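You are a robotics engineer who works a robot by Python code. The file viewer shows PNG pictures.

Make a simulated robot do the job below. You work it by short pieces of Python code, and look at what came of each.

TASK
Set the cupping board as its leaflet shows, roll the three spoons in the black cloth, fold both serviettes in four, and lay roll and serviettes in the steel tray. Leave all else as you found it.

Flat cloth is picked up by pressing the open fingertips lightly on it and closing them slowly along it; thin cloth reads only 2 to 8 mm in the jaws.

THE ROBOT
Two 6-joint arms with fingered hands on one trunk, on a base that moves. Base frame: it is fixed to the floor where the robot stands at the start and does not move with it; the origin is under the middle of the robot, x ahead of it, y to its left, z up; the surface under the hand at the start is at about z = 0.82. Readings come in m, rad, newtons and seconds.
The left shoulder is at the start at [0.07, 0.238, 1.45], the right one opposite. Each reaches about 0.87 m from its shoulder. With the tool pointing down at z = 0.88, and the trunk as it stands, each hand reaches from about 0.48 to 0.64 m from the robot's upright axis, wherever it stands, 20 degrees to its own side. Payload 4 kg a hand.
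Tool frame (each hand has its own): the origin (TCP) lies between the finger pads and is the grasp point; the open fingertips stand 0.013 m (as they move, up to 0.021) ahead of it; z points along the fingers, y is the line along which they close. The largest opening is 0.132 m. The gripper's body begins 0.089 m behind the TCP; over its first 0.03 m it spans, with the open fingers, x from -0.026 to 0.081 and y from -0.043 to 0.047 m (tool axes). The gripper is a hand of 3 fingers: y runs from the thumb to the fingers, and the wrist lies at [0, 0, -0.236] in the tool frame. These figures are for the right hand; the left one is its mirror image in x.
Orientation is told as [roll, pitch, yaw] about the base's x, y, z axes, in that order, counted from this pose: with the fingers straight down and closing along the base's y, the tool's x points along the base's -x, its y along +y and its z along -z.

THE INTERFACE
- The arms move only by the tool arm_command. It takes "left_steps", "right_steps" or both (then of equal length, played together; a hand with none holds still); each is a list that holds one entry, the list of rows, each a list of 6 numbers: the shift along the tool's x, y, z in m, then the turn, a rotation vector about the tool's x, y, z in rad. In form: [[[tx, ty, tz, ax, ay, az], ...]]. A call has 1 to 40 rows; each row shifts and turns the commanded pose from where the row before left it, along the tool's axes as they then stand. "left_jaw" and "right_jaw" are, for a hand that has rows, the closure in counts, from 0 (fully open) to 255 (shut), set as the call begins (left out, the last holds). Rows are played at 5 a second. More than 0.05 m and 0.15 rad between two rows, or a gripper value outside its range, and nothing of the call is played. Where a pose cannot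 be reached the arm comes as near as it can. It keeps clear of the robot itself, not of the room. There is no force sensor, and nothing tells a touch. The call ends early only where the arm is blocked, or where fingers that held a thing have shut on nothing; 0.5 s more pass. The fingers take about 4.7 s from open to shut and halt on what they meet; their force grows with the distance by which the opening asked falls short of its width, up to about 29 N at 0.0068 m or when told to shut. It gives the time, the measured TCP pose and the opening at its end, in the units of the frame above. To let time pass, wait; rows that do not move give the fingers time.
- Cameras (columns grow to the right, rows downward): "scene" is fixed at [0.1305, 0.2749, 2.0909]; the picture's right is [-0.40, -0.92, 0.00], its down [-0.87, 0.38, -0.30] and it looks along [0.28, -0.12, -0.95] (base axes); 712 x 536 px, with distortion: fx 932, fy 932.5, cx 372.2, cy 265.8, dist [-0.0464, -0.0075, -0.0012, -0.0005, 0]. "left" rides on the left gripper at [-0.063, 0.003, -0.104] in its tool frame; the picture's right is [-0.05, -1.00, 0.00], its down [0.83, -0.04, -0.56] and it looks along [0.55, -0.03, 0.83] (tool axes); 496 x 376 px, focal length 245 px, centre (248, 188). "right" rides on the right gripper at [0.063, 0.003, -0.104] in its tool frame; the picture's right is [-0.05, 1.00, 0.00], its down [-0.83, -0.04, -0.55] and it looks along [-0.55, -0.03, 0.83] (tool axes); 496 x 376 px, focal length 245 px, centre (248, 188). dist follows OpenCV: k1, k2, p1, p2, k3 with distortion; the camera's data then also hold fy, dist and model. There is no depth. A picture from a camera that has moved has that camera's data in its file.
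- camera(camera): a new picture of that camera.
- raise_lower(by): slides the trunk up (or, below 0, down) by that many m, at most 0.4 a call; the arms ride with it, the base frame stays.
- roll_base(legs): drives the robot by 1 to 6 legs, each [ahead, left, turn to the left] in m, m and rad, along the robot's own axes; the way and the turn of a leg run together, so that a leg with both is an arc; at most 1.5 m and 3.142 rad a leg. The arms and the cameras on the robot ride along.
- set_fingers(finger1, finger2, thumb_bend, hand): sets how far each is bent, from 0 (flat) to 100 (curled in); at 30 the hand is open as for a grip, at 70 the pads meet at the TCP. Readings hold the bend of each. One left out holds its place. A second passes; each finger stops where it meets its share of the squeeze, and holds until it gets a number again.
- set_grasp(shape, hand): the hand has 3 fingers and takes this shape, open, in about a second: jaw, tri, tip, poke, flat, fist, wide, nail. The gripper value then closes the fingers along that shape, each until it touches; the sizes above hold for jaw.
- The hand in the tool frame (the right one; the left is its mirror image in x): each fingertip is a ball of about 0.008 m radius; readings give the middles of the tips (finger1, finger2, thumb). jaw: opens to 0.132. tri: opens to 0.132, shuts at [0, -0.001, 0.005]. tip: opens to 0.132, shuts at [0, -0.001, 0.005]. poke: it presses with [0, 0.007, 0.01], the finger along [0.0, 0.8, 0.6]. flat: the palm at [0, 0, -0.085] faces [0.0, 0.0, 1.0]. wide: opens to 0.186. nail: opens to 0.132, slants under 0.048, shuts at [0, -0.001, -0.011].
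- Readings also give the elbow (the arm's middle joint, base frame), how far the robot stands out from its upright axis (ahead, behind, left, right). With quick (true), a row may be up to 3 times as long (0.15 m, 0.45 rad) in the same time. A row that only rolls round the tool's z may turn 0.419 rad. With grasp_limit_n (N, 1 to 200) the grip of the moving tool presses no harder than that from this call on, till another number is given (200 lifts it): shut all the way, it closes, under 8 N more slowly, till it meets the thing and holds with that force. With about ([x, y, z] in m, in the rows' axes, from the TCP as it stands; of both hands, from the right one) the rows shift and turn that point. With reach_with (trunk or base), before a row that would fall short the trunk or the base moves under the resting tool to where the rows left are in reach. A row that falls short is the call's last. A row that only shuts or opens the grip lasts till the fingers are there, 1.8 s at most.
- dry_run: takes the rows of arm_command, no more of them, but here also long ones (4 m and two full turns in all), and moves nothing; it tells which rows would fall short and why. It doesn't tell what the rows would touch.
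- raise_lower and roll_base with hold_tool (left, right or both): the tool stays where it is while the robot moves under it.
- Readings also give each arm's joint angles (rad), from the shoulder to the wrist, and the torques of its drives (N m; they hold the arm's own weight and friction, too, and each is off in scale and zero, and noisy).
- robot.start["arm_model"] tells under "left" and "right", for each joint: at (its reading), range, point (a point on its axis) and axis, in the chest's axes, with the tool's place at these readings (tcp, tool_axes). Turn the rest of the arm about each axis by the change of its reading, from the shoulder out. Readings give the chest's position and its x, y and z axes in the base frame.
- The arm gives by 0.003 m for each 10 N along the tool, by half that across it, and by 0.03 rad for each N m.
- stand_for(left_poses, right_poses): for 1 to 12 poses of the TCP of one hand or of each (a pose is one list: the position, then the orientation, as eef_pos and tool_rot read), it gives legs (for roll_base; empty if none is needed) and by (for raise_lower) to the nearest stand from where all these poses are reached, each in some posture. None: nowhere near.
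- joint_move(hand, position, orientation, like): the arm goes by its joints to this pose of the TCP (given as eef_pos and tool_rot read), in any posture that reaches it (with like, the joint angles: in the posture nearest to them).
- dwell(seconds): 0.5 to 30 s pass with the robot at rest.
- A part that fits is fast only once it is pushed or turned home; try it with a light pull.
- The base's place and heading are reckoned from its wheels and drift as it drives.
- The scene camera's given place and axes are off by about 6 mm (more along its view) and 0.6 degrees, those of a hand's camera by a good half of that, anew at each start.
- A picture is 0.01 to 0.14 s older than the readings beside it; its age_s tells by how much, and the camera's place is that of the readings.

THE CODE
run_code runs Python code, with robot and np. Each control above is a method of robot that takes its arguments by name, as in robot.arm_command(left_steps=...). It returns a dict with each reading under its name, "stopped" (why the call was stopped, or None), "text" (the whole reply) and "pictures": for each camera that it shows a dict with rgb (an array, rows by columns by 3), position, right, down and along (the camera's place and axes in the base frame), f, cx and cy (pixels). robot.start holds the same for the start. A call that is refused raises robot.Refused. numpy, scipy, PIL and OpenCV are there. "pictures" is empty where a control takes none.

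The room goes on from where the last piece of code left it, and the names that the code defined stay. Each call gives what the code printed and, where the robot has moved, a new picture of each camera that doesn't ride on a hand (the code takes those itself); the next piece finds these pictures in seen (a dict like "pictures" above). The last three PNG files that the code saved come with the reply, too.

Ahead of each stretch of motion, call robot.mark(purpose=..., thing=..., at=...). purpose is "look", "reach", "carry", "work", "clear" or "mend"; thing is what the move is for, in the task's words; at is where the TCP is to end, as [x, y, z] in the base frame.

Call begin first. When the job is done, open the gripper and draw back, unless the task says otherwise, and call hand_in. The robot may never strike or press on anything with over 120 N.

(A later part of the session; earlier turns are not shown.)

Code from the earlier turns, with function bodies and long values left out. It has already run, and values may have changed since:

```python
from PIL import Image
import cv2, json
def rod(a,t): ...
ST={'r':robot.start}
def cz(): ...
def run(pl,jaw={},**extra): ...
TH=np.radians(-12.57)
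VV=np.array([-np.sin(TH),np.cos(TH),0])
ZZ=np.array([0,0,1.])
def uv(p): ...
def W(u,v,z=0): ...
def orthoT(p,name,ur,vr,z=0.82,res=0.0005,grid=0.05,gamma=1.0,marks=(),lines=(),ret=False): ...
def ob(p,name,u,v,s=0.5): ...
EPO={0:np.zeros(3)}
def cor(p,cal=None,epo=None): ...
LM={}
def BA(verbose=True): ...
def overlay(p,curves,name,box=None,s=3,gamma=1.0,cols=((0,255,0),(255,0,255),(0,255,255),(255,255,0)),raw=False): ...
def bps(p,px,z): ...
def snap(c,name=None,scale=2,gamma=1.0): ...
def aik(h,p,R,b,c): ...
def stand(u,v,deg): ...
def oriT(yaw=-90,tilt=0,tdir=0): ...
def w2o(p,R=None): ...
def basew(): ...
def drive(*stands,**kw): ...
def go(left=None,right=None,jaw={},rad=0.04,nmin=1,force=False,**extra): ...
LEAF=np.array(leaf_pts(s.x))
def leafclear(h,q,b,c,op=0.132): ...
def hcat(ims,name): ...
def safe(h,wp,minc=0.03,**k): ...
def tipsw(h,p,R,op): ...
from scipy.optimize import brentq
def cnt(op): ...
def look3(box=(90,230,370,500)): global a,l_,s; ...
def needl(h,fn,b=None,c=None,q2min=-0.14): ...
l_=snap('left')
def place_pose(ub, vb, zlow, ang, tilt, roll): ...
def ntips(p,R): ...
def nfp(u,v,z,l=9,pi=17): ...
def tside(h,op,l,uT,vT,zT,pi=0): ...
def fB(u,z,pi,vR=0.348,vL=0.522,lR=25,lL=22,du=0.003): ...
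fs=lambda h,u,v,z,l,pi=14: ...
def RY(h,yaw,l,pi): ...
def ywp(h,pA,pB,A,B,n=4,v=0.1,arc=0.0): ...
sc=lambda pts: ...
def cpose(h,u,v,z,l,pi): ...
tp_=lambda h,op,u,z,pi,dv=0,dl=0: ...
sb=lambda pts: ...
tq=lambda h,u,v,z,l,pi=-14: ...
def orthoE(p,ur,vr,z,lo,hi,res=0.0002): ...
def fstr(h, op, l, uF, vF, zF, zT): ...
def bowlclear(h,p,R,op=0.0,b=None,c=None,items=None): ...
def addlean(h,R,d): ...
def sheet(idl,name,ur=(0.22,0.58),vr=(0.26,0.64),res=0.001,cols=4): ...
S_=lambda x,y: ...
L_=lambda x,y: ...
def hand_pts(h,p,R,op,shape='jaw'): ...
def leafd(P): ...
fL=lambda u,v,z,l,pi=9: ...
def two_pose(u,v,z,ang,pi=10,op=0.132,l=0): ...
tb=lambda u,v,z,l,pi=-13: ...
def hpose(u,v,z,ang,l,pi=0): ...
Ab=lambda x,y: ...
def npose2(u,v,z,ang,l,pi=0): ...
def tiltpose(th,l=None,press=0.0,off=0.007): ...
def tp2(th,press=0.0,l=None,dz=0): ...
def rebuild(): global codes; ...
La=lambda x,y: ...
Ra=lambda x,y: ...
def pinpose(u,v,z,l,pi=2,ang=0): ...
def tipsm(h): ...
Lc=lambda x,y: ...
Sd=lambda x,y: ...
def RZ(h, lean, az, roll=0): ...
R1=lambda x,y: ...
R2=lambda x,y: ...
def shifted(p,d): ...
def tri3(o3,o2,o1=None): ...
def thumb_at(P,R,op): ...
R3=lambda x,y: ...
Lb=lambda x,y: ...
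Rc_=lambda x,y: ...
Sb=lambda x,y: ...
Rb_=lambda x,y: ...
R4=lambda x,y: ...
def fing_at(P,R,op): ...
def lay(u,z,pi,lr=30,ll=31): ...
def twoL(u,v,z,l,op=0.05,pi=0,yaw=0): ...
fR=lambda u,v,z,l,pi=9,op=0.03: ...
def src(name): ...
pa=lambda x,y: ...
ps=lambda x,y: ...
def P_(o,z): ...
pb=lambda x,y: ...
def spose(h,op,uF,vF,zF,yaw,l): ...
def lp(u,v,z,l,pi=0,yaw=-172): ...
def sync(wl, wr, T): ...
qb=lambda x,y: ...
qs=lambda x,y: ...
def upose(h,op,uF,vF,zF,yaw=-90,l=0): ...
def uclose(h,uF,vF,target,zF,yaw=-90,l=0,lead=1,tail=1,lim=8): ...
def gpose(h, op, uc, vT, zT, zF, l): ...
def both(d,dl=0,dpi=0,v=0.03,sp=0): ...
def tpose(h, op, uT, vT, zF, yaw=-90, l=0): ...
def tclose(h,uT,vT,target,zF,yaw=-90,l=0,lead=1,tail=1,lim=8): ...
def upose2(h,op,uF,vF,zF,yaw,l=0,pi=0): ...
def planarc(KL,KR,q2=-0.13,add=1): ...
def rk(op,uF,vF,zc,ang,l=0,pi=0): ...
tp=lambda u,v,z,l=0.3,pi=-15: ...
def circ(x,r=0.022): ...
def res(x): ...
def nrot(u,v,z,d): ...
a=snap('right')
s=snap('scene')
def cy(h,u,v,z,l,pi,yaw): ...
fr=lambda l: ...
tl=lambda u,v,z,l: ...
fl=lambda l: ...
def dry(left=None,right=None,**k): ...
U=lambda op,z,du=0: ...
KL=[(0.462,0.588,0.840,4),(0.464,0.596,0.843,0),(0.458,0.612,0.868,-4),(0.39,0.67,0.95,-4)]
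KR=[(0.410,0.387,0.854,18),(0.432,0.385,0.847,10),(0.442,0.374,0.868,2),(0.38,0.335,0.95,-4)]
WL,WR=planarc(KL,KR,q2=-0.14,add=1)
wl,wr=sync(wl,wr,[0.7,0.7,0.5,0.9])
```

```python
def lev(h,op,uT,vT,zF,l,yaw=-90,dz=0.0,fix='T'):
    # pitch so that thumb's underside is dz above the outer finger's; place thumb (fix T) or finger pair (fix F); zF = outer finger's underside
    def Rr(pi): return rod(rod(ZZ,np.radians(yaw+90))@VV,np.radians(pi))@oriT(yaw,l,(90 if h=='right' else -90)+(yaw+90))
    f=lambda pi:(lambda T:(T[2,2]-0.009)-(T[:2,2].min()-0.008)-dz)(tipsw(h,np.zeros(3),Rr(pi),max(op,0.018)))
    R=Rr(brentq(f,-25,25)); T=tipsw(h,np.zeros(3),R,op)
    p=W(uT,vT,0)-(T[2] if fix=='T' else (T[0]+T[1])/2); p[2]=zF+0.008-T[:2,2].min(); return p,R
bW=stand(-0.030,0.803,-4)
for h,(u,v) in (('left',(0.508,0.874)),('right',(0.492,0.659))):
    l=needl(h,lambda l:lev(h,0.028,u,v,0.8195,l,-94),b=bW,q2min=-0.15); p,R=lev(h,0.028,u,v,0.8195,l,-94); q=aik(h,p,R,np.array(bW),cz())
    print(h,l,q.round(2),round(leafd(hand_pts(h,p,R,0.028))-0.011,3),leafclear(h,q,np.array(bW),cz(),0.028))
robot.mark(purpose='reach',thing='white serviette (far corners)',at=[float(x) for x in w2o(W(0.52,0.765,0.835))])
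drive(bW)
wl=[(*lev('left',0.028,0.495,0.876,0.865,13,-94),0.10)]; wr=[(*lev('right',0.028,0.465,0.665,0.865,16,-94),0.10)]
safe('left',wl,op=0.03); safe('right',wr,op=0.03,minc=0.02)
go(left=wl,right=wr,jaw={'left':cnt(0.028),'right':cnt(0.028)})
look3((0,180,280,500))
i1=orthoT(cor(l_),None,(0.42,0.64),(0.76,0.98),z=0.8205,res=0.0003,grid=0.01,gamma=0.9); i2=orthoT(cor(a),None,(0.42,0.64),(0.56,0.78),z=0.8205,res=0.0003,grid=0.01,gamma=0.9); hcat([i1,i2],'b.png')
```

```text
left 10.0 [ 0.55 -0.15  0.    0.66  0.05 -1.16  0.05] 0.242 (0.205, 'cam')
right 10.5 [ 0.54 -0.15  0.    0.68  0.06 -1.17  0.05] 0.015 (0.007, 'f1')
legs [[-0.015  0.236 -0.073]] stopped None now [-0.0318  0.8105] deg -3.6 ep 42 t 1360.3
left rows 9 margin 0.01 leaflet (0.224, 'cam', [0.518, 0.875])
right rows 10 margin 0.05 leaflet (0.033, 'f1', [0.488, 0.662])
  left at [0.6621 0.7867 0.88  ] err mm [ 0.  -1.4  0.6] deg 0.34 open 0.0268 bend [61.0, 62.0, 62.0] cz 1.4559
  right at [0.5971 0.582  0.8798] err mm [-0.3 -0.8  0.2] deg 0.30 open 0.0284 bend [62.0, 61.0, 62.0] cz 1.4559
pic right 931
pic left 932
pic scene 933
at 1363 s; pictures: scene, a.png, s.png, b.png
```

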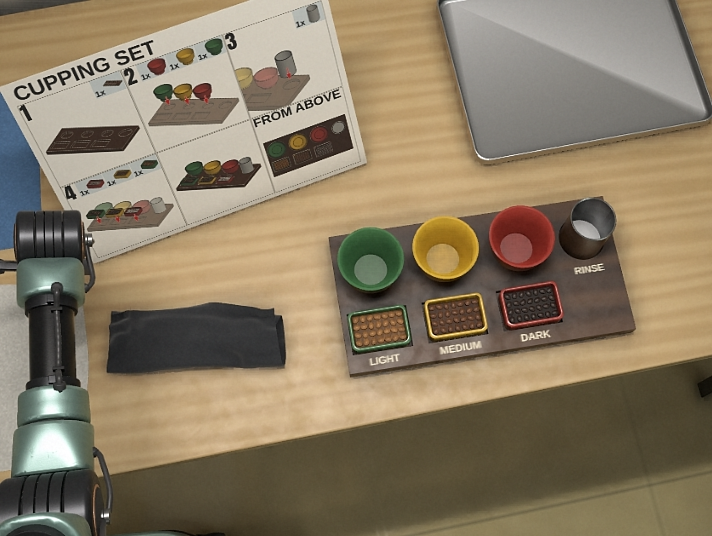

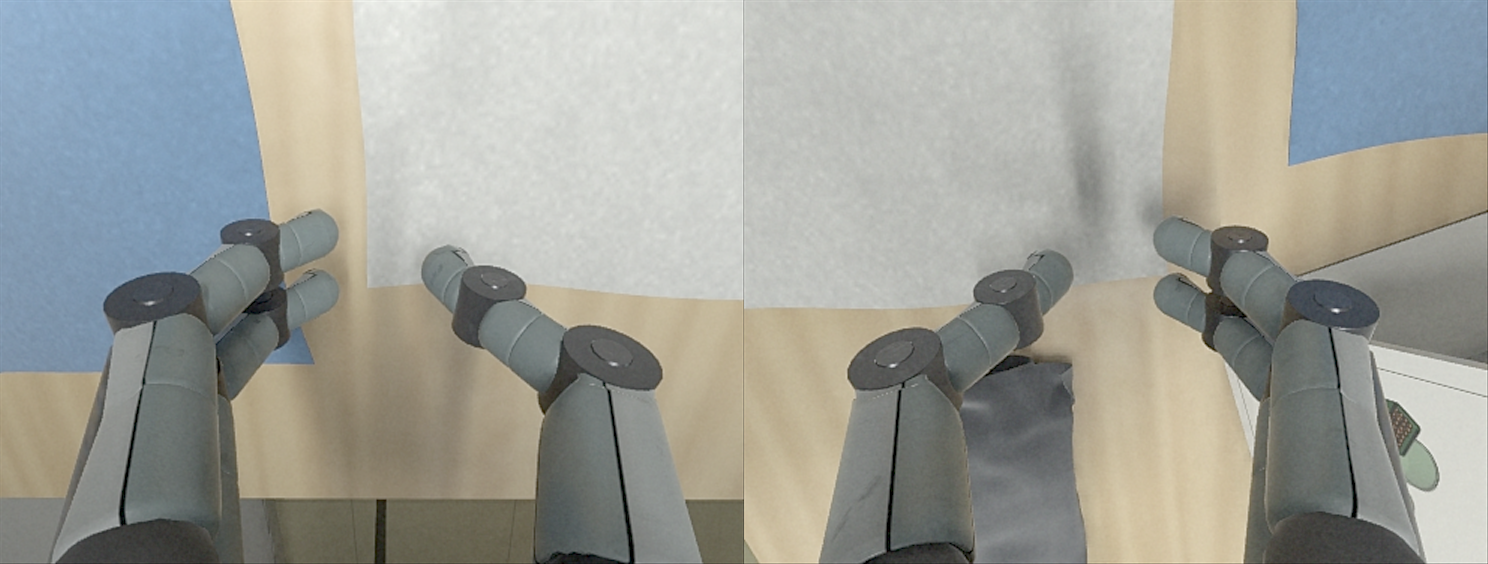

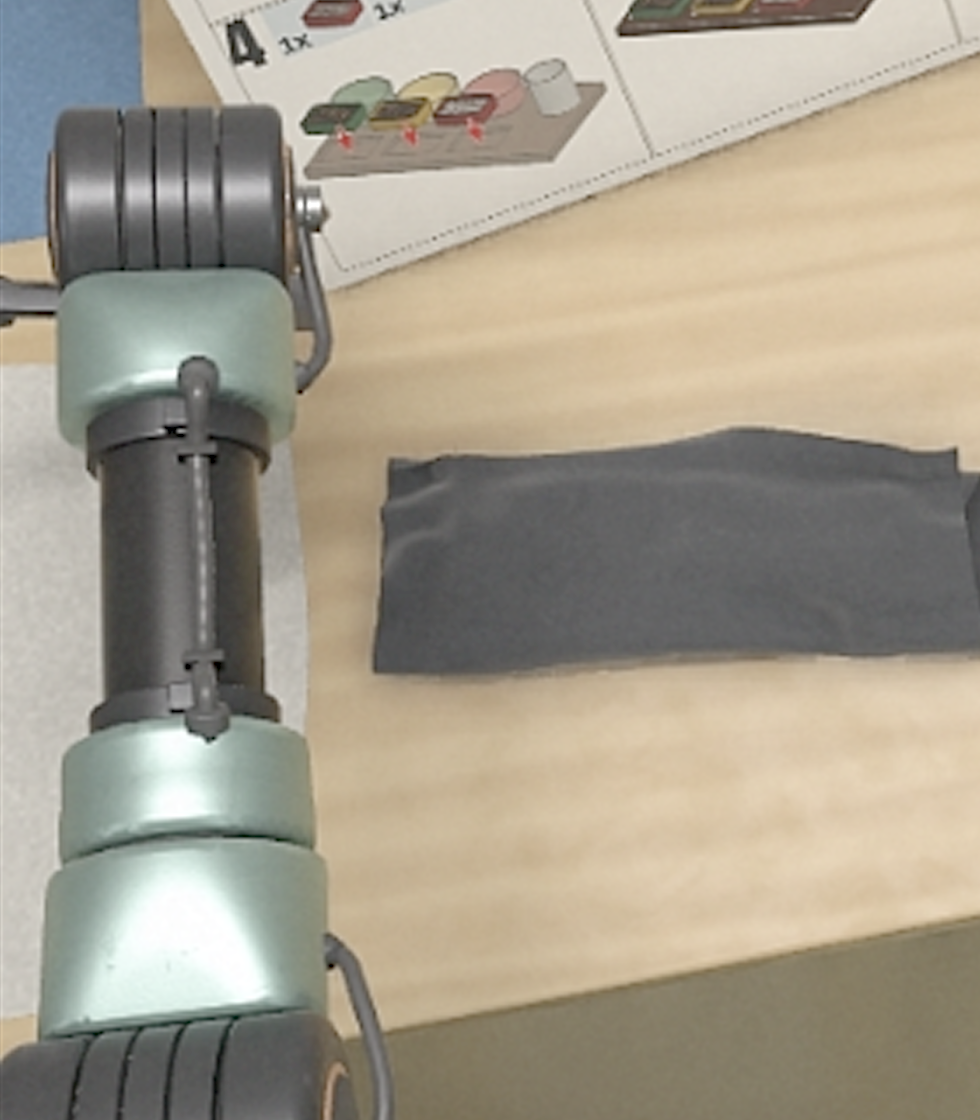

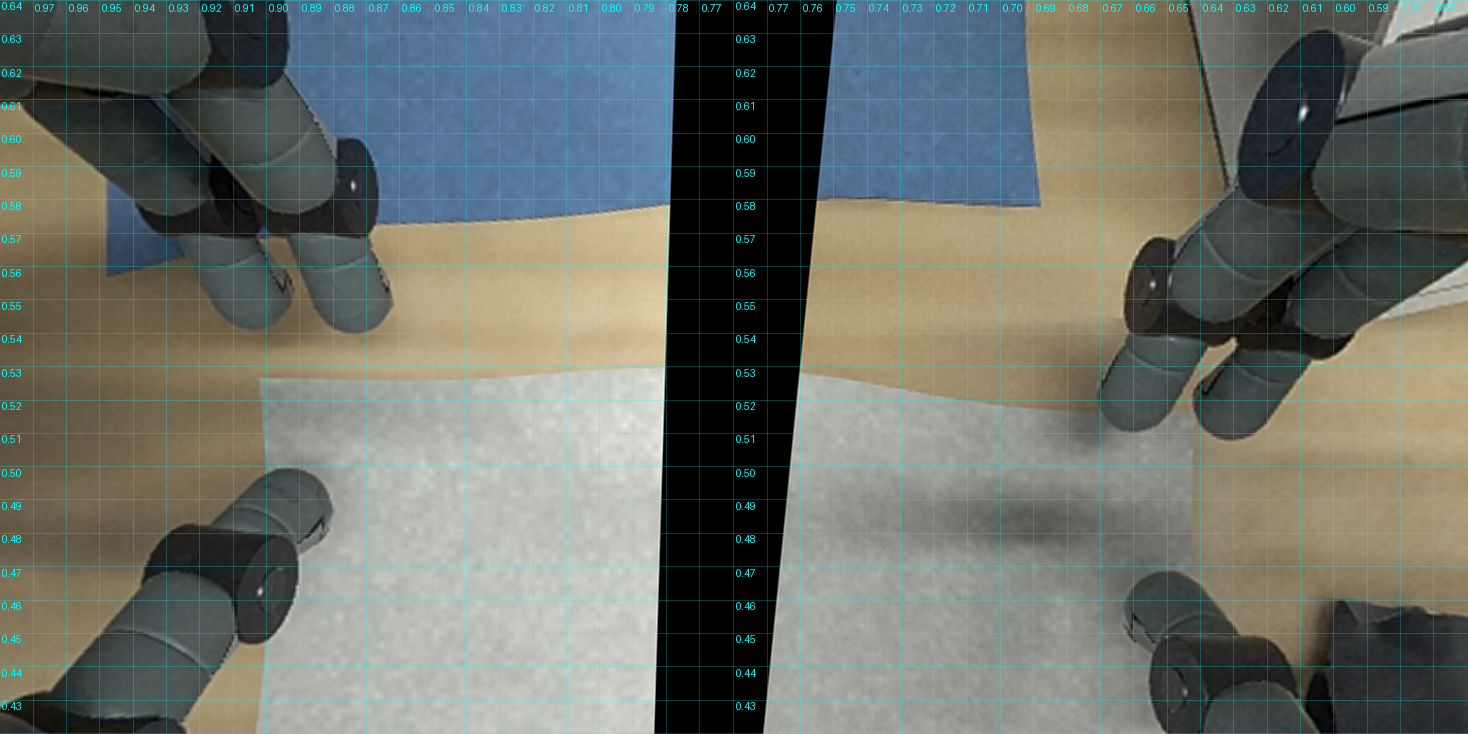

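```python
print({k:(uv(v).round(4).tolist()) for k,v in LM.items() if k[0] in 'wb'})
from scipy.optimize import least_squares
def sub(p,x,y,w=4):
    g=cv2.cvtColor(p['rgb'].astype(np.uint8),cv2.COLOR_RGB2LAB)[:,:,2]
    c=np.array([[[x,y]]],np.float32); cv2.cornerSubPix(g,c,(w,w),(-1,-1),(cv2.TERM_CRITERIA_EPS+cv2.TERM_CRITERIA_MAX_ITER,30,0.01)); return c[0,0]
o_=[(l_,'wFL',367/1.5,288/1.5),(l_,'bNL',314/1.5,364/1.5),(a,'bNR',(1288-744)/1.5,166/1.5)]
for p,n,x,y in o_:
    c=sub(p,x,y); print(n,x,y,c); ob(p,n,*c)
BA(False); print(EPO[42]-EPO[41],uv(basew()),np.degrees(basew()[2]-TH))
for p,n,x,y in o_: print(n,uv(bps(p,np.array([sub(p,x,y)]),LM[n][2])[0]),uv(LM[n]),LM[n][2])
i1=orthoT(cor(l_),None,(0.42,0.64),(0.76,0.98),z=0.8205,res=0.0003,grid=0.01,gamma=0.9); i2=orthoT(cor(a),None,(0.42,0.64),(0.56,0.78),z=0.8205,res=0.0003,grid=0.01,gamma=0.9,marks=[uv(x) for x in LEAF]); hcat([i1,i2],'b.png')
```

```text
{'wFR': [0.5248, 0.6265], 'wNR': [0.2623, 0.6463], 'bNL': [0.5728, 0.9306], 'wFL': [0.5416, 0.8869], 'wNL': [0.2781, 0.9062], 'bNR': [0.5878, 0.671]}
wFL 244.66666666666666 192.0 [244.495  191.4443]
bNL 209.33333333333334 242.66666666666666 [209.2831 242.5993]
bNR 362.6666666666667 110.66666666666667 [362.6445 110.373 ]
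[ 0.0471 -0.0232 -0.012 ] [-0.0195  0.8059] -4.841692983250601
wFL [0.541  0.8861] [0.5409 0.8863] 0.8200763751400727
bNL [0.5725 0.9315] [0.5726 0.9312] 0.8200972455540394
bNR [0.5881 0.6709] [0.588  0.6709] 0.8201346452959616
at 1363 s; pictures: b.png
```

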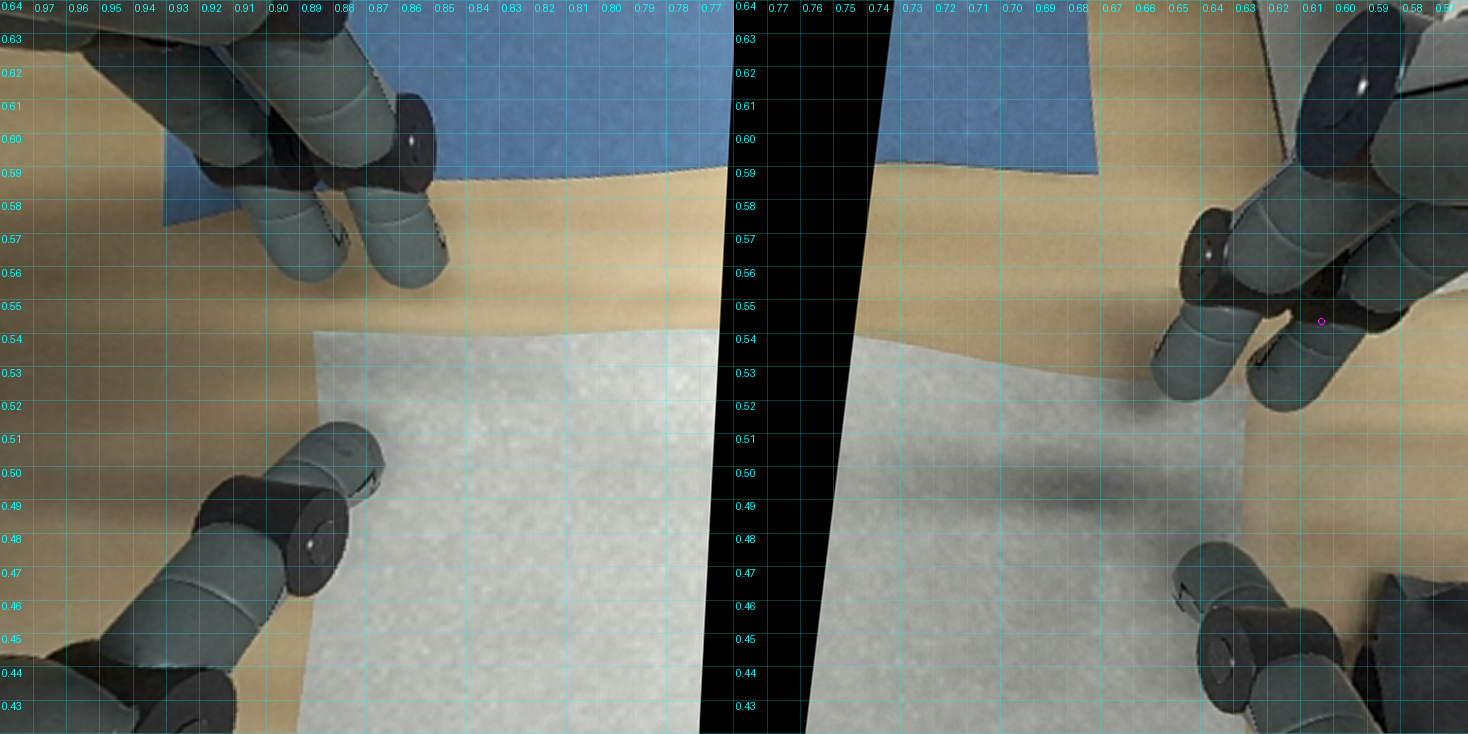

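```python
PW={'left':[0.508,0.872],'right':[0.495,0.661]}; LN={}
for h in PW:
    LN[h]=needl(h,lambda l:lev(h,0.0,*PW[h],0.8205,l,-94),q2min=-0.155); p,R=lev(h,0.028,*PW[h],0.8205,LN[h],-94); q=aik(h,p,R,basew(),cz())
    print(h,LN[h],q.round(2),round(leafd(hand_pts(h,p,R,0.028))-0.011,3))
def P2(h,op,z,du=0): return lev(h,op,PW[h][0]+du,PW[h][1],z,LN[h],-94)
wl,wr=sync([P2('left',0.028,0.838),P2('left',0.028,0.826),P2('left',0.028,0.8207)],[P2('right',0.028,0.84,-0.003),P2('right',0.028,0.826),P2('right',0.028,0.8207)],[0.6,0.3,0.3])
go(left=wl,right=wr,rad=0.003)
l1=snap('left'); a1=snap('right'); print(tipsm('left'),tipsm('right'))
def close2(P,ops,z,jaw,hs=('left','right'),lim=8):
    return run({h:[w2o(*P(h,op,z)) for op in ops] for h in hs},{h:jaw for h in hs},grasp_limit_n=lim)
close2(P2,(0.019,0.014,0.013,0.013),0.8204,cnt(0.013))
l2=snap('left'); a2=snap('right'); print(tipsm('left'),tipsm('right'))
hcat([overlay(k,[],None,s=1.5,gamma=1) for k in (l1,a1)],'a.png'); hcat([overlay(k,[],None,s=1.5,gamma=1) for k in (l2,a2)],'b.png')
```

```text
left 11.0 [ 0.47 -0.14  0.    0.79  0.06 -1.21  0.05] 0.24
right 13.0 [ 0.5  -0.15  0.    0.75  0.1  -1.18  0.01] 0.014
  left at [0.6634 0.7982 0.8369] err mm [ 0.2 -1.8  2. ] deg 0.20 open 0.0275 bend [61.0, 62.0, 62.0] cz 1.4561
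  right at [0.6193 0.5904 0.8364] err mm [-0.5 -0.9  1.3] deg 0.22 open 0.0286 bend [62.0, 61.0, 61.0] cz 1.4561
pic left 934
pic right 935
[(0.5515, 0.8552, 0.8344), (0.5531, 0.8787, 0.831), (0.508, 0.8698, 0.8321)] [(0.5401, 0.6678, 0.8355), (0.5389, 0.6462, 0.8304), (0.4943, 0.6604, 0.8311)]
STOPPED stopped in row 4 (left hand): the held thing left the tool; the commanded pose is now the measured one
  left at [0.6559 0.8004 0.8369] err mm [ 0.  -1.2  2.2] deg 0.23 open 0.013 bend [66.0, 66.0, 66.0] cz 1.4559
  right at [0.6115 0.5918 0.8361] err mm [-0.9 -1.1  1.2] deg 0.31 open 0.0132 bend [66.0, 68.0, 66.0] cz 1.4559
pic left 936
pic right 937
[(0.5361, 0.8566, 0.8352), (0.5394, 0.8805, 0.8314), (0.5072, 0.871, 0.8321)] [(0.5252, 0.6691, 0.8352), (0.5213, 0.6455, 0.8291), (0.495, 0.6597, 0.831)]
at 1366 s; pictures: scene, a.png, b.png
```

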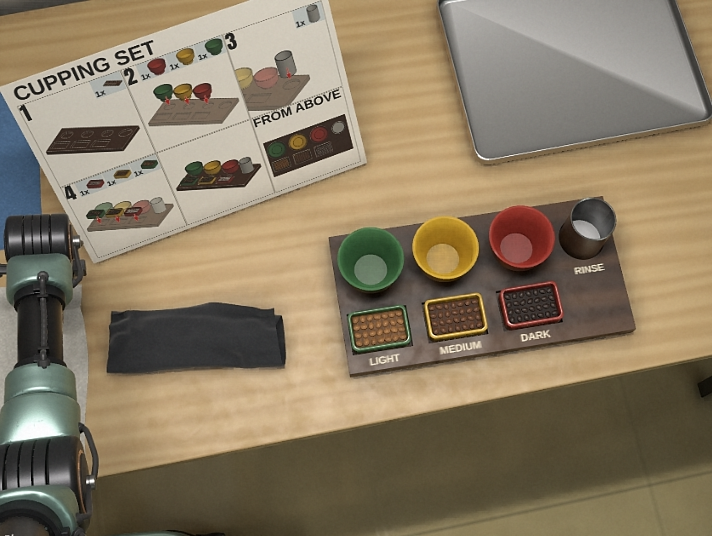

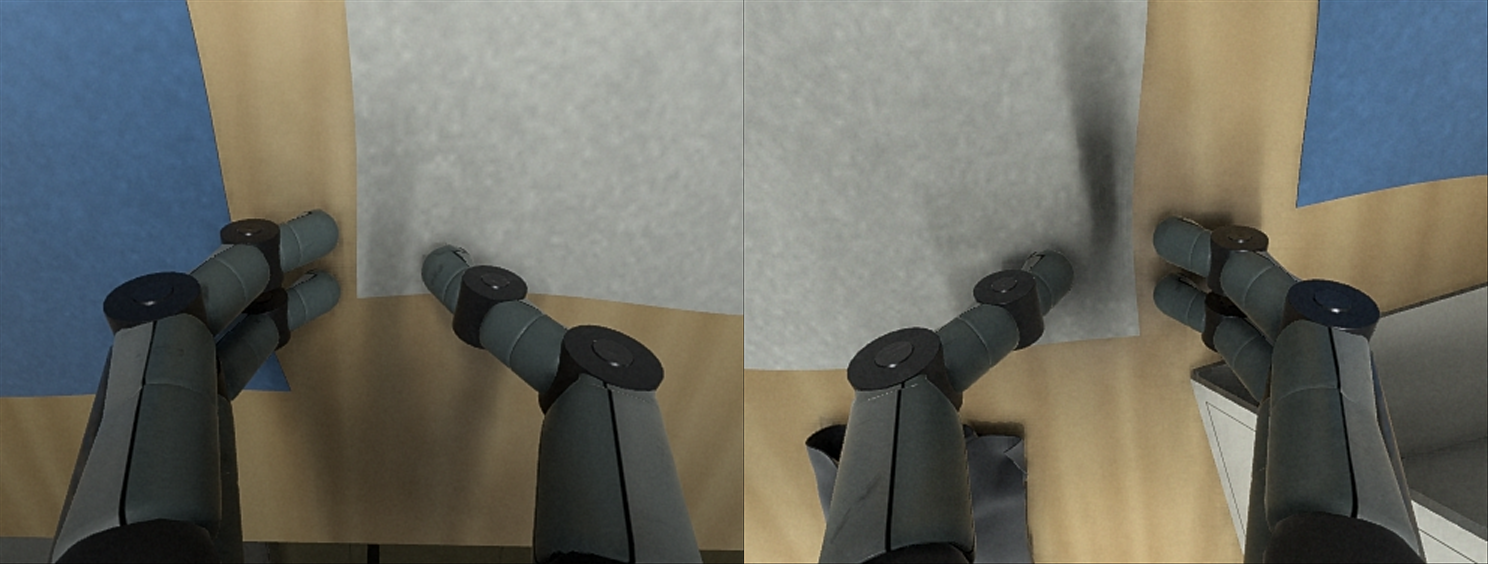

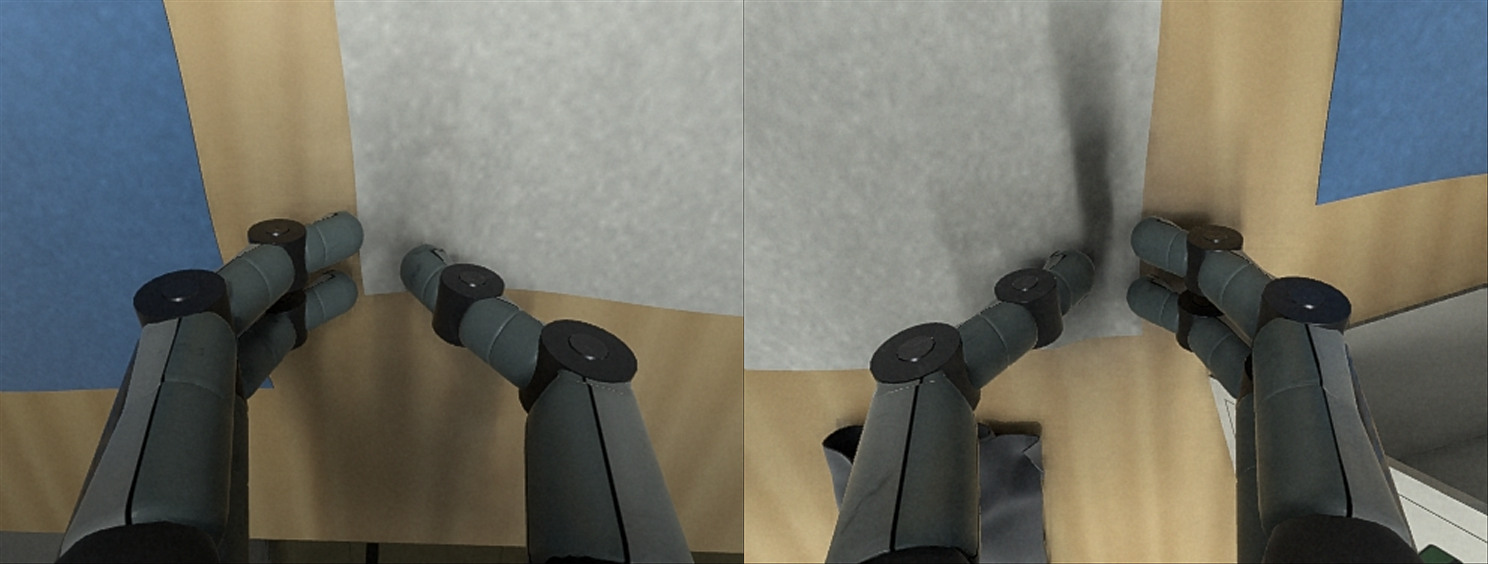

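```python
def enh(p,box,s=6,lo=None,hi=None):
    im=np.array(overlay(p,[],None,box=box,s=s)).astype(float); lo=np.percentile(im,20) if lo is None else lo; hi=np.percentile(im,99.5) if hi is None else hi
    return Image.fromarray(np.clip((im-lo)/(hi-lo)*255,0,255).astype(np.uint8))
hcat([enh(l2,(200,110,320,230)),enh(a2,(180,120,300,240))],'a.png')
for p,px in ((l1,(358/1.5,298/1.5)),(l2,(365/1.5,295/1.5)),(a1,((1139-744)/1.5,335/1.5)),(a2,((1141-744)/1.5,334/1.5))):
    print(uv(bps(p,np.array([sub(p,*px)]),0.8205)[0]))
print(ST['r']['left_joint torques'],ST['r']['right_joint torques'])
```

```text
[0.5412 0.8858]
[0.5307 0.8858]
[0.5255 0.626 ]
[0.5187 0.6264]
[15.77, -3.46, -0.24, 5.22, -0.01, 0.32, 0.11] [11.85, -3.2, 0.16, 4.87, 0.08, 0.28, -0.02]
at 1366 s; pictures: a.png
```

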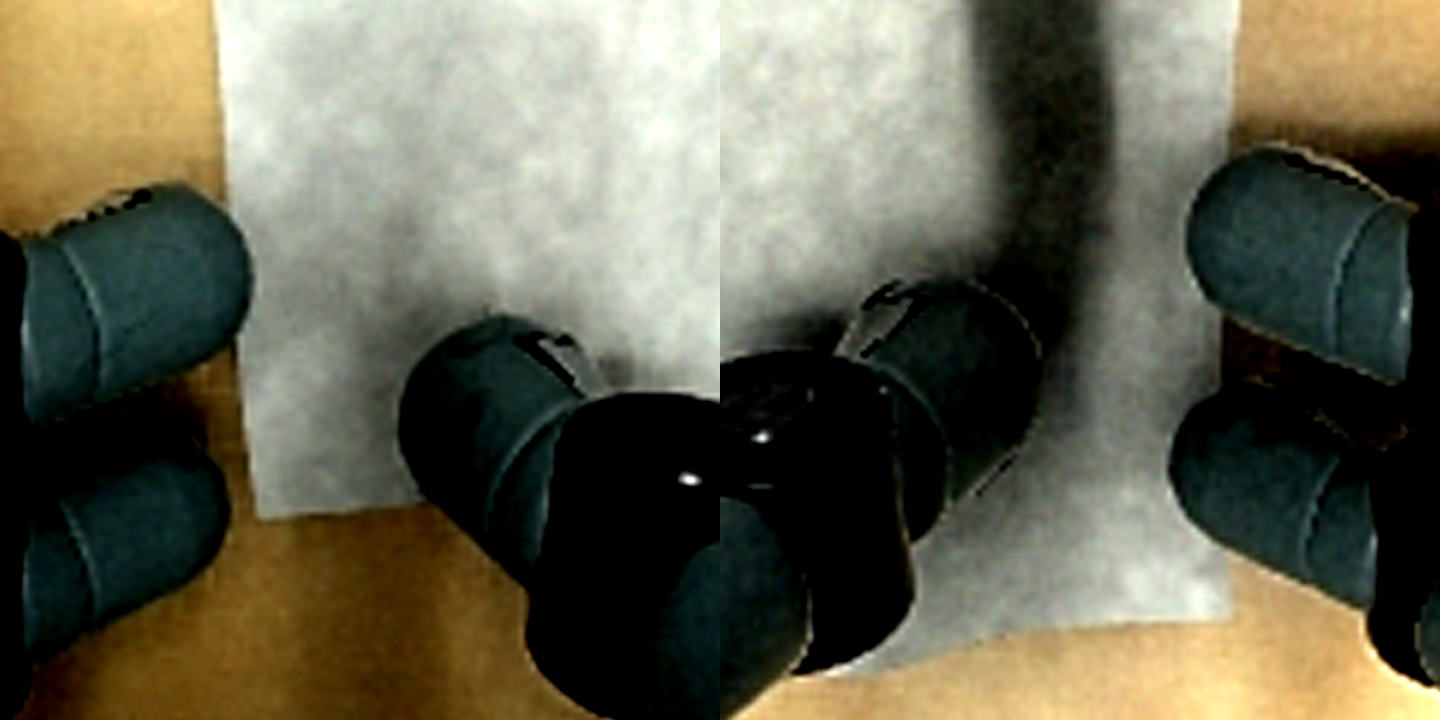

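```python
DZ={'left':-0.001,'right':0.0}
def P2(h,op,z,du=0): return lev(h,op,PW[h][0]+du,PW[h][1],z,LN[h],-94,dz=DZ[h])
PW['left'][0]=0.507
run({h:[w2o(*P2(h,0.013,0.8200))] for h in PW})
close2(P2,(0.009,0.004,0.0,0.0,0.0),0.8200,255)
l2=snap('left'); a2=snap('right'); print(tipsm('left'),tipsm('right'))
hcat([enh(l2,(200,110,320,230)),enh(a2,(180,120,300,240))],'a.png'); hcat([overlay(k,[],None,s=1.5,gamma=1) for k in (l2,a2)],'b.png')
```

```text
left at [0.6544 0.8008 0.837 ] err mm [-0.3 -1.   3.1] deg 0.19 open 0.0134 bend [66.0, 64.0, 66.0] cz 1.4561
  right at [0.6113 0.592  0.8363] err mm [-1.1 -0.9  1.8] deg 0.25 open 0.0134 bend [66.0, 67.0, 66.0] cz 1.4561
  left at [0.6522 0.8023 0.8377] err mm [ 3.8 -0.8  3.2] deg 0.67 open 0.0 bend [71.0, 70.0, 70.0] cz 1.456
  right at [0.6082 0.594  0.8372] err mm [ 2.1 -0.3  2.2] deg 0.38 open 0.0 bend [71.0, 71.0, 70.0] cz 1.456
pic left 938
pic right 939
[(0.5234, 0.8585, 0.8338), (0.5266, 0.8821, 0.8302), (0.5159, 0.8712, 0.8331)] [(0.5096, 0.6716, 0.8342), (0.5103, 0.6478, 0.8297), (0.5034, 0.6604, 0.8315)]
at 1369 s; pictures: scene, a.png, b.png
```

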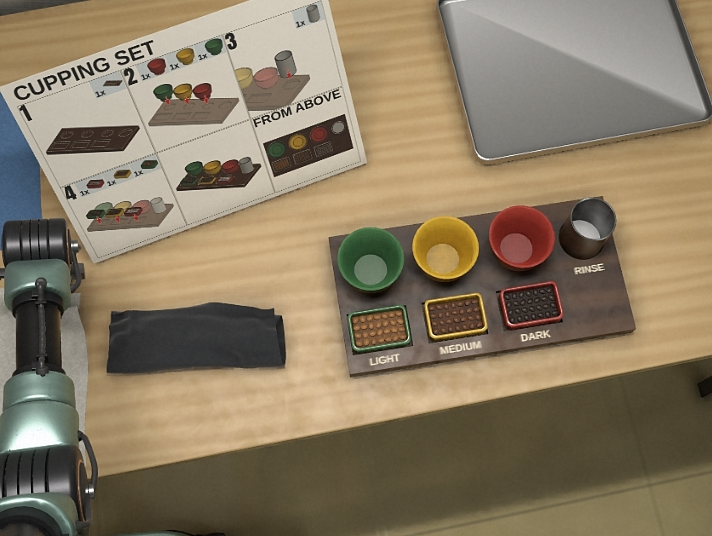

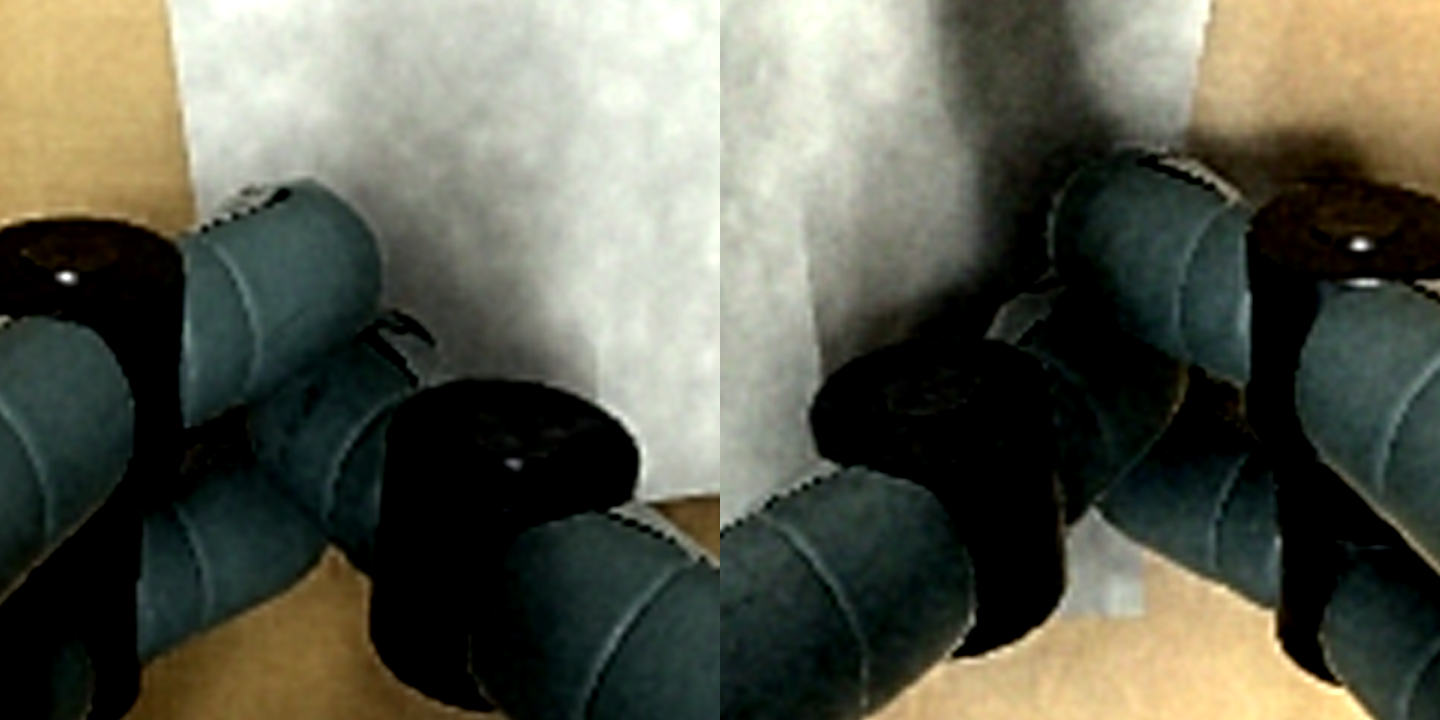

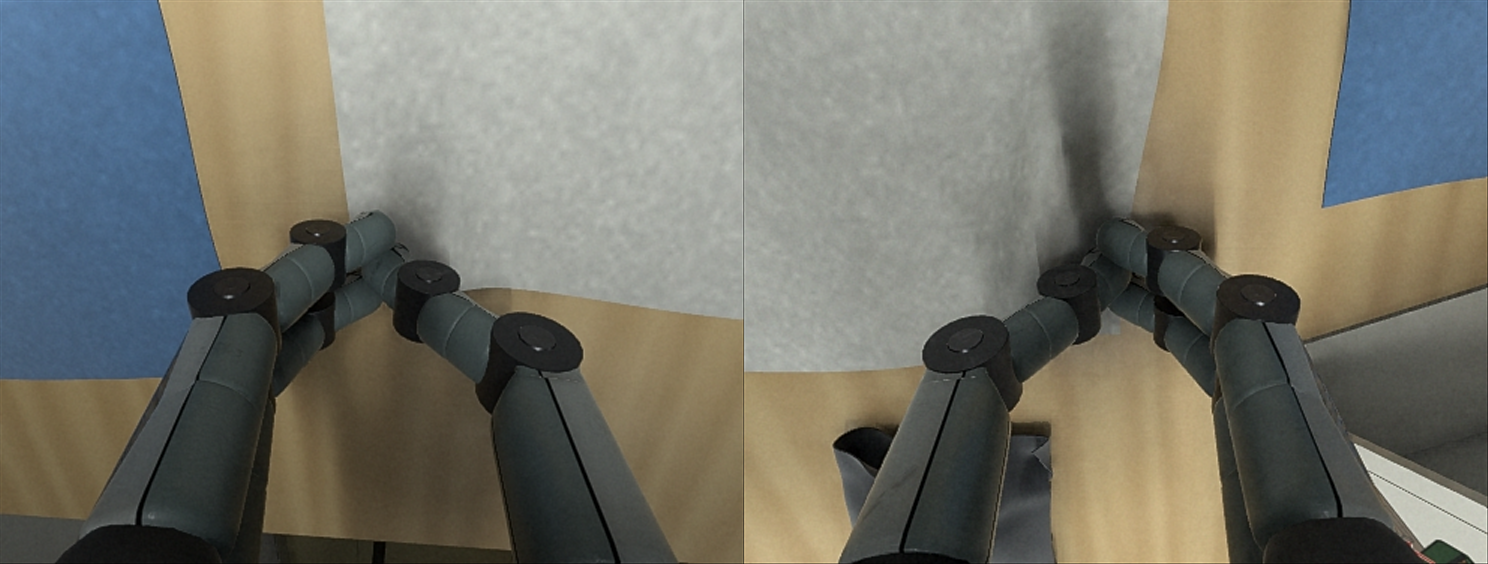

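```python
robot.mark(purpose='mend',thing='white serviette (pinch the far corners again)',at=[float(x) for x in w2o(W(0.505,0.765,0.835))])
go(left=[(*P2('left',0.0,0.835,-0.004),0.04)],right=[(*P2('right',0.0,0.835,-0.004),0.04)])
look3((0,180,280,500)); hcat([overlay(k,[],None,s=1.5,gamma=1) for k in (l_,a)],'a.png')
i1=orthoT(cor(l_),None,(0.42,0.60),(0.76,0.98),z=0.8205,res=0.0003,grid=0.01,gamma=0.9); i2=orthoT(cor(a),None,(0.42,0.60),(0.56,0.78),z=0.8205,res=0.0003,grid=0.01,gamma=0.9); hcat([i1,i2],'b.png')
```

```text
left at [0.6449 0.8039 0.8482] err mm [ 0.5  0.2 -1.3] deg 0.19 open 0.0 bend [71.0, 71.0, 70.0] cz 1.456
  right at [0.6025 0.595  0.8495] err mm [ 0.4  0.1 -0.5] deg 0.13 open 0.0 bend [71.0, 71.0, 70.0] cz 1.456
pic right 940
pic left 941
pic scene 942
at 1372 s; pictures: scene, s.png, a.png, b.png
```

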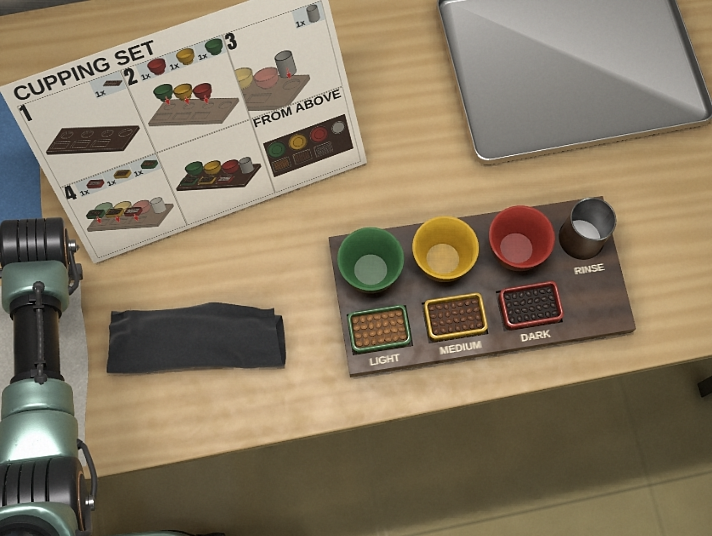

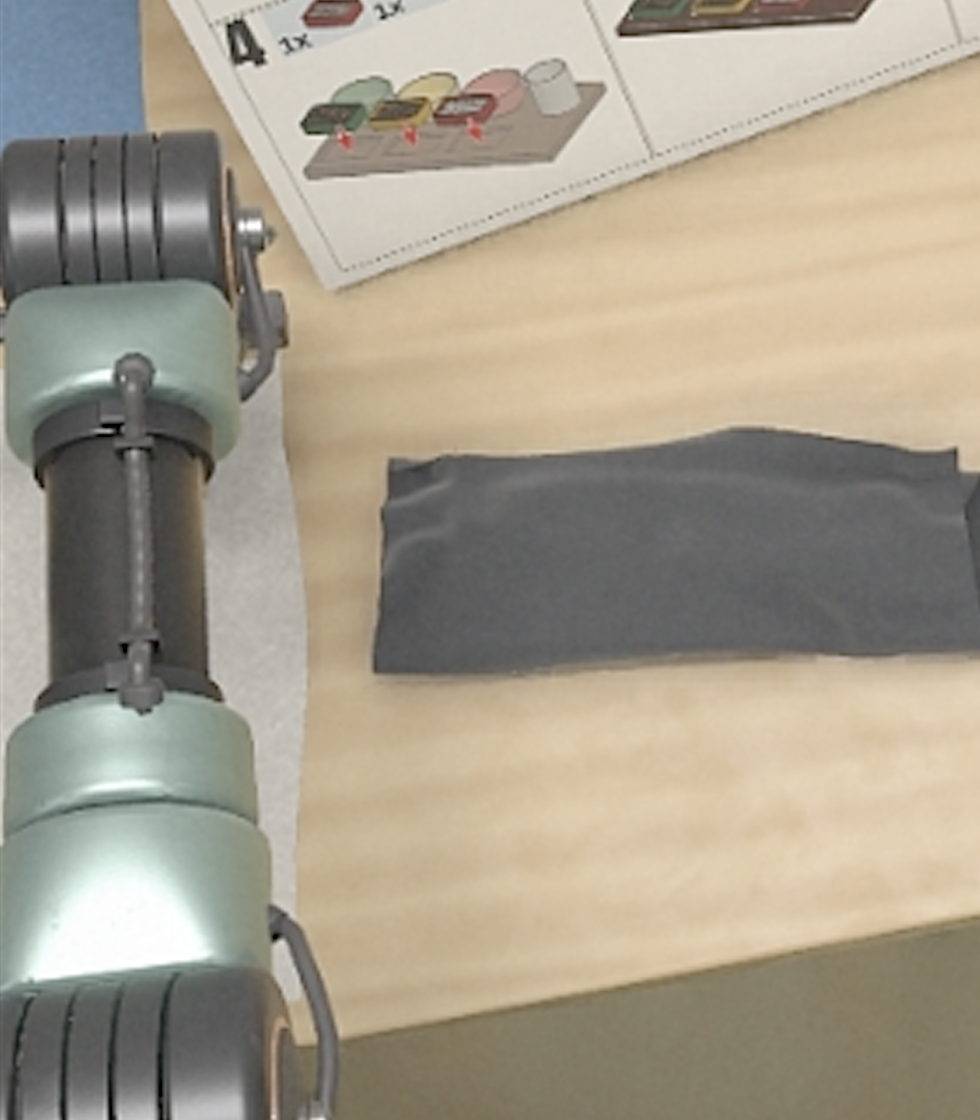

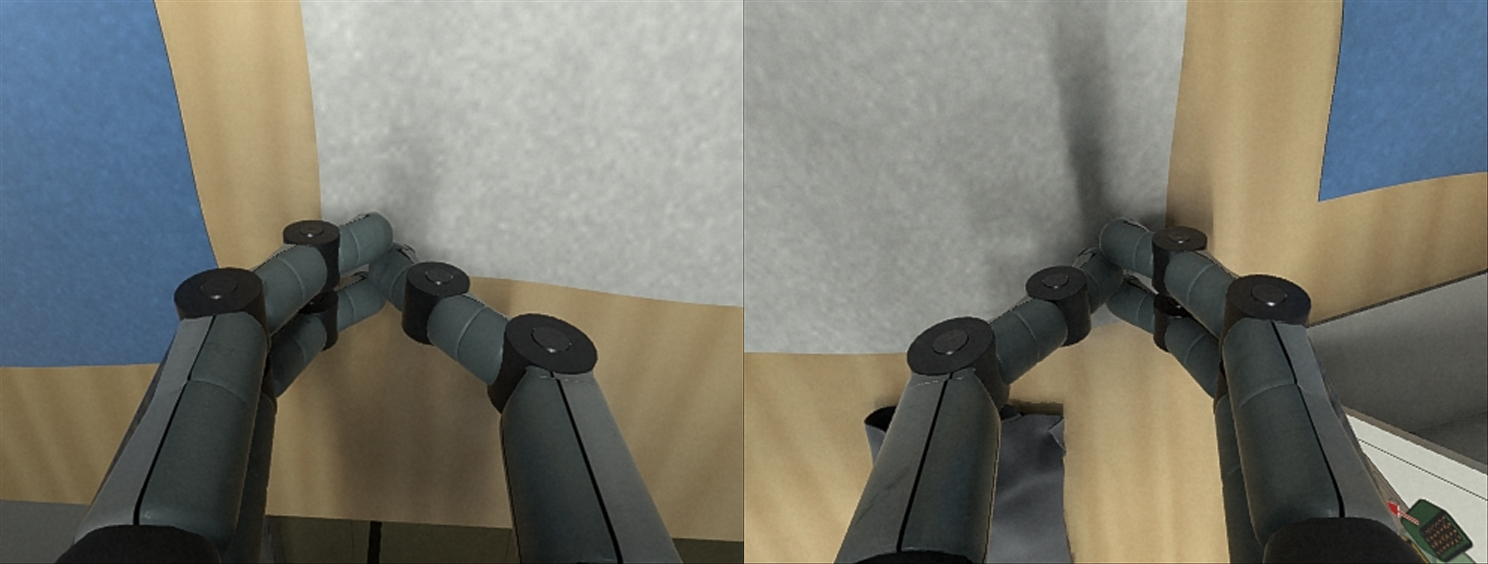

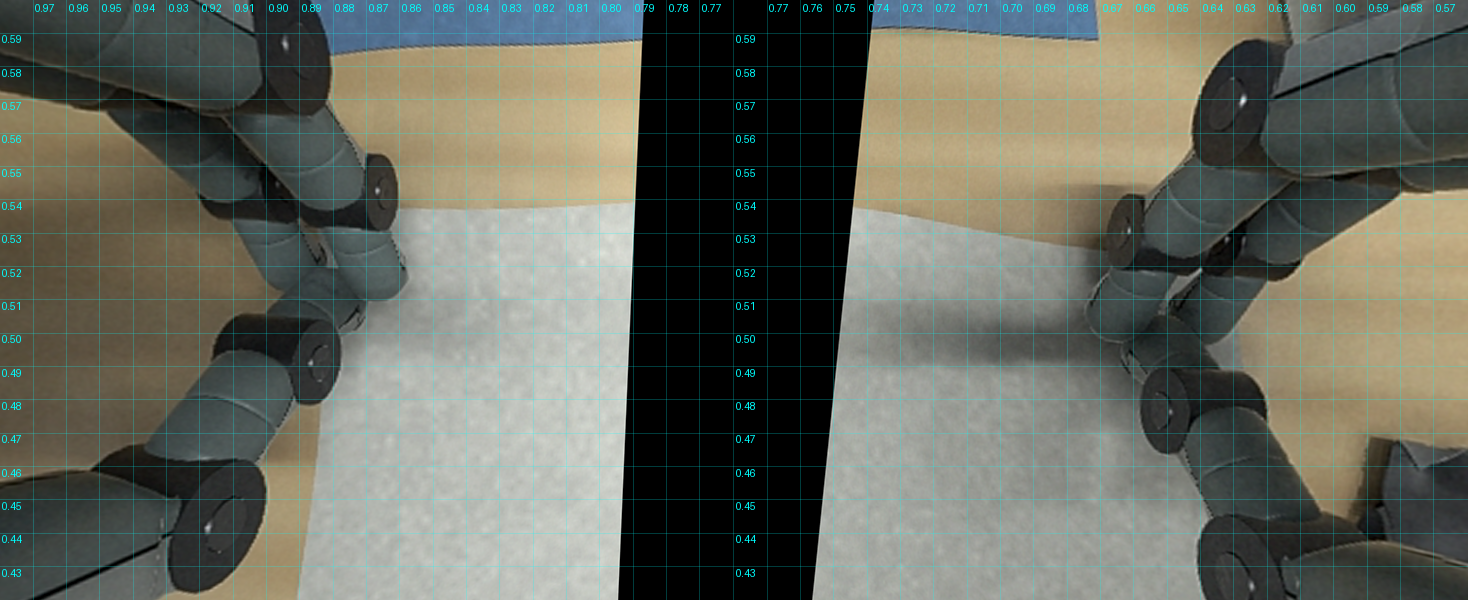

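```python
def lev(h,op,uT,vT,zF,l,yaw=-90,dz=0.0,fix='T'):
    def Rr(pi): return rod(rod(ZZ,np.radians(yaw+90))@VV,np.radians(pi))@oriT(yaw,l,(90 if h=='right' else -90)+(yaw+90))
    f=lambda pi:(lambda T:(T[2,2]-0.009)-(T[:2,2].min()-0.008)-dz)(tipsw(h,np.zeros(3),Rr(pi),max(op,0.008)))
    R=Rr(brentq(f,-30,30)); T=tipsw(h,np.zeros(3),R,op)
    p=W(uT,vT,0)-(T[2] if fix=='T' else (T[0]+T[1])/2); p[2]=zF+0.008-T[:2,2].min(); return p,R
DZ={'left':-0.0016,'right':-0.0009}; PW={'left':[0.491,0.872],'right':[0.478,0.662]}
for h in PW:
    LN[h]=needl(h,lambda l:lev(h,0.0,*PW[h],0.8205,l,-94,dz=DZ[h]),q2min=-0.155); p,R=P2(h,0.042,0.8205); print(h,LN[h],round(leafd(hand_pts(h,p,R,0.042))-0.011,3))
wl,wr=sync(*[[P2(h,0.042,0.836),P2(h,0.042,0.826),P2(h,0.042,0.8208)] for h in ('left','right')],[1.8,0.3,0.3])
go(left=wl,right=wr,rad=0.002,jaw={h:cnt(0.042) for h in PW},grasp_limit_n=15)
l1=snap('left'); a1=snap('right'); print(tipsm('left'),tipsm('right'))
close2(P2,(0.034,0.0285,0.023,0.021,0.021),0.8206,cnt(0.021),lim=15)
l2=snap('left'); a2=snap('right'); print(tipsm('left'),tipsm('right'))
hcat([enh(l2,(190,100,330,240),5),enh(a2,(170,110,310,250),5)],'a.png'); hcat([overlay(k,[],None,s=1.5,gamma=1) for k in (l2,a2)],'b.png')
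```

```text
left 13.5 0.239
right 14.5 0.017
  left at [0.6539 0.8006 0.8374] err mm [ 0.7 -0.5  3. ] deg 0.18 open 0.042 bend [57.0, 57.0, 57.0] cz 1.4562
  right at [0.6096 0.5937 0.8366] err mm [-0.3  0.5  1.8] deg 0.28 open 0.0425 bend [58.0, 57.0, 57.0] cz 1.4562
pic left 943
pic right 944
[(0.5494, 0.8559, 0.8372), (0.5513, 0.879, 0.8313), (0.4913, 0.8724, 0.8313)] [(0.5368, 0.6711, 0.8361), (0.5362, 0.6467, 0.8302), (0.4773, 0.662, 0.8317)]
  left at [0.6434 0.8036 0.834 ] err mm [ 0.7  0.2 -0.2] deg 0.34 open 0.0132 bend [70.0, 71.0, 67.0] cz 1.456
  right at [0.5999 0.5954 0.8352] err mm [ 0.5 -0.   0.6] deg 0.22 open 0.0189 bend [66.0, 67.0, 65.0] cz 1.456
pic left 945
pic right 946
[(0.5208, 0.8589, 0.8348), (0.5207, 0.8822, 0.8301), (0.5021, 0.8729, 0.8321)] [(0.5131, 0.6711, 0.8353), (0.5114, 0.6481, 0.8293), (0.4825, 0.6617, 0.832)]
at 1378 s; pictures: scene, a.png, b.png
```

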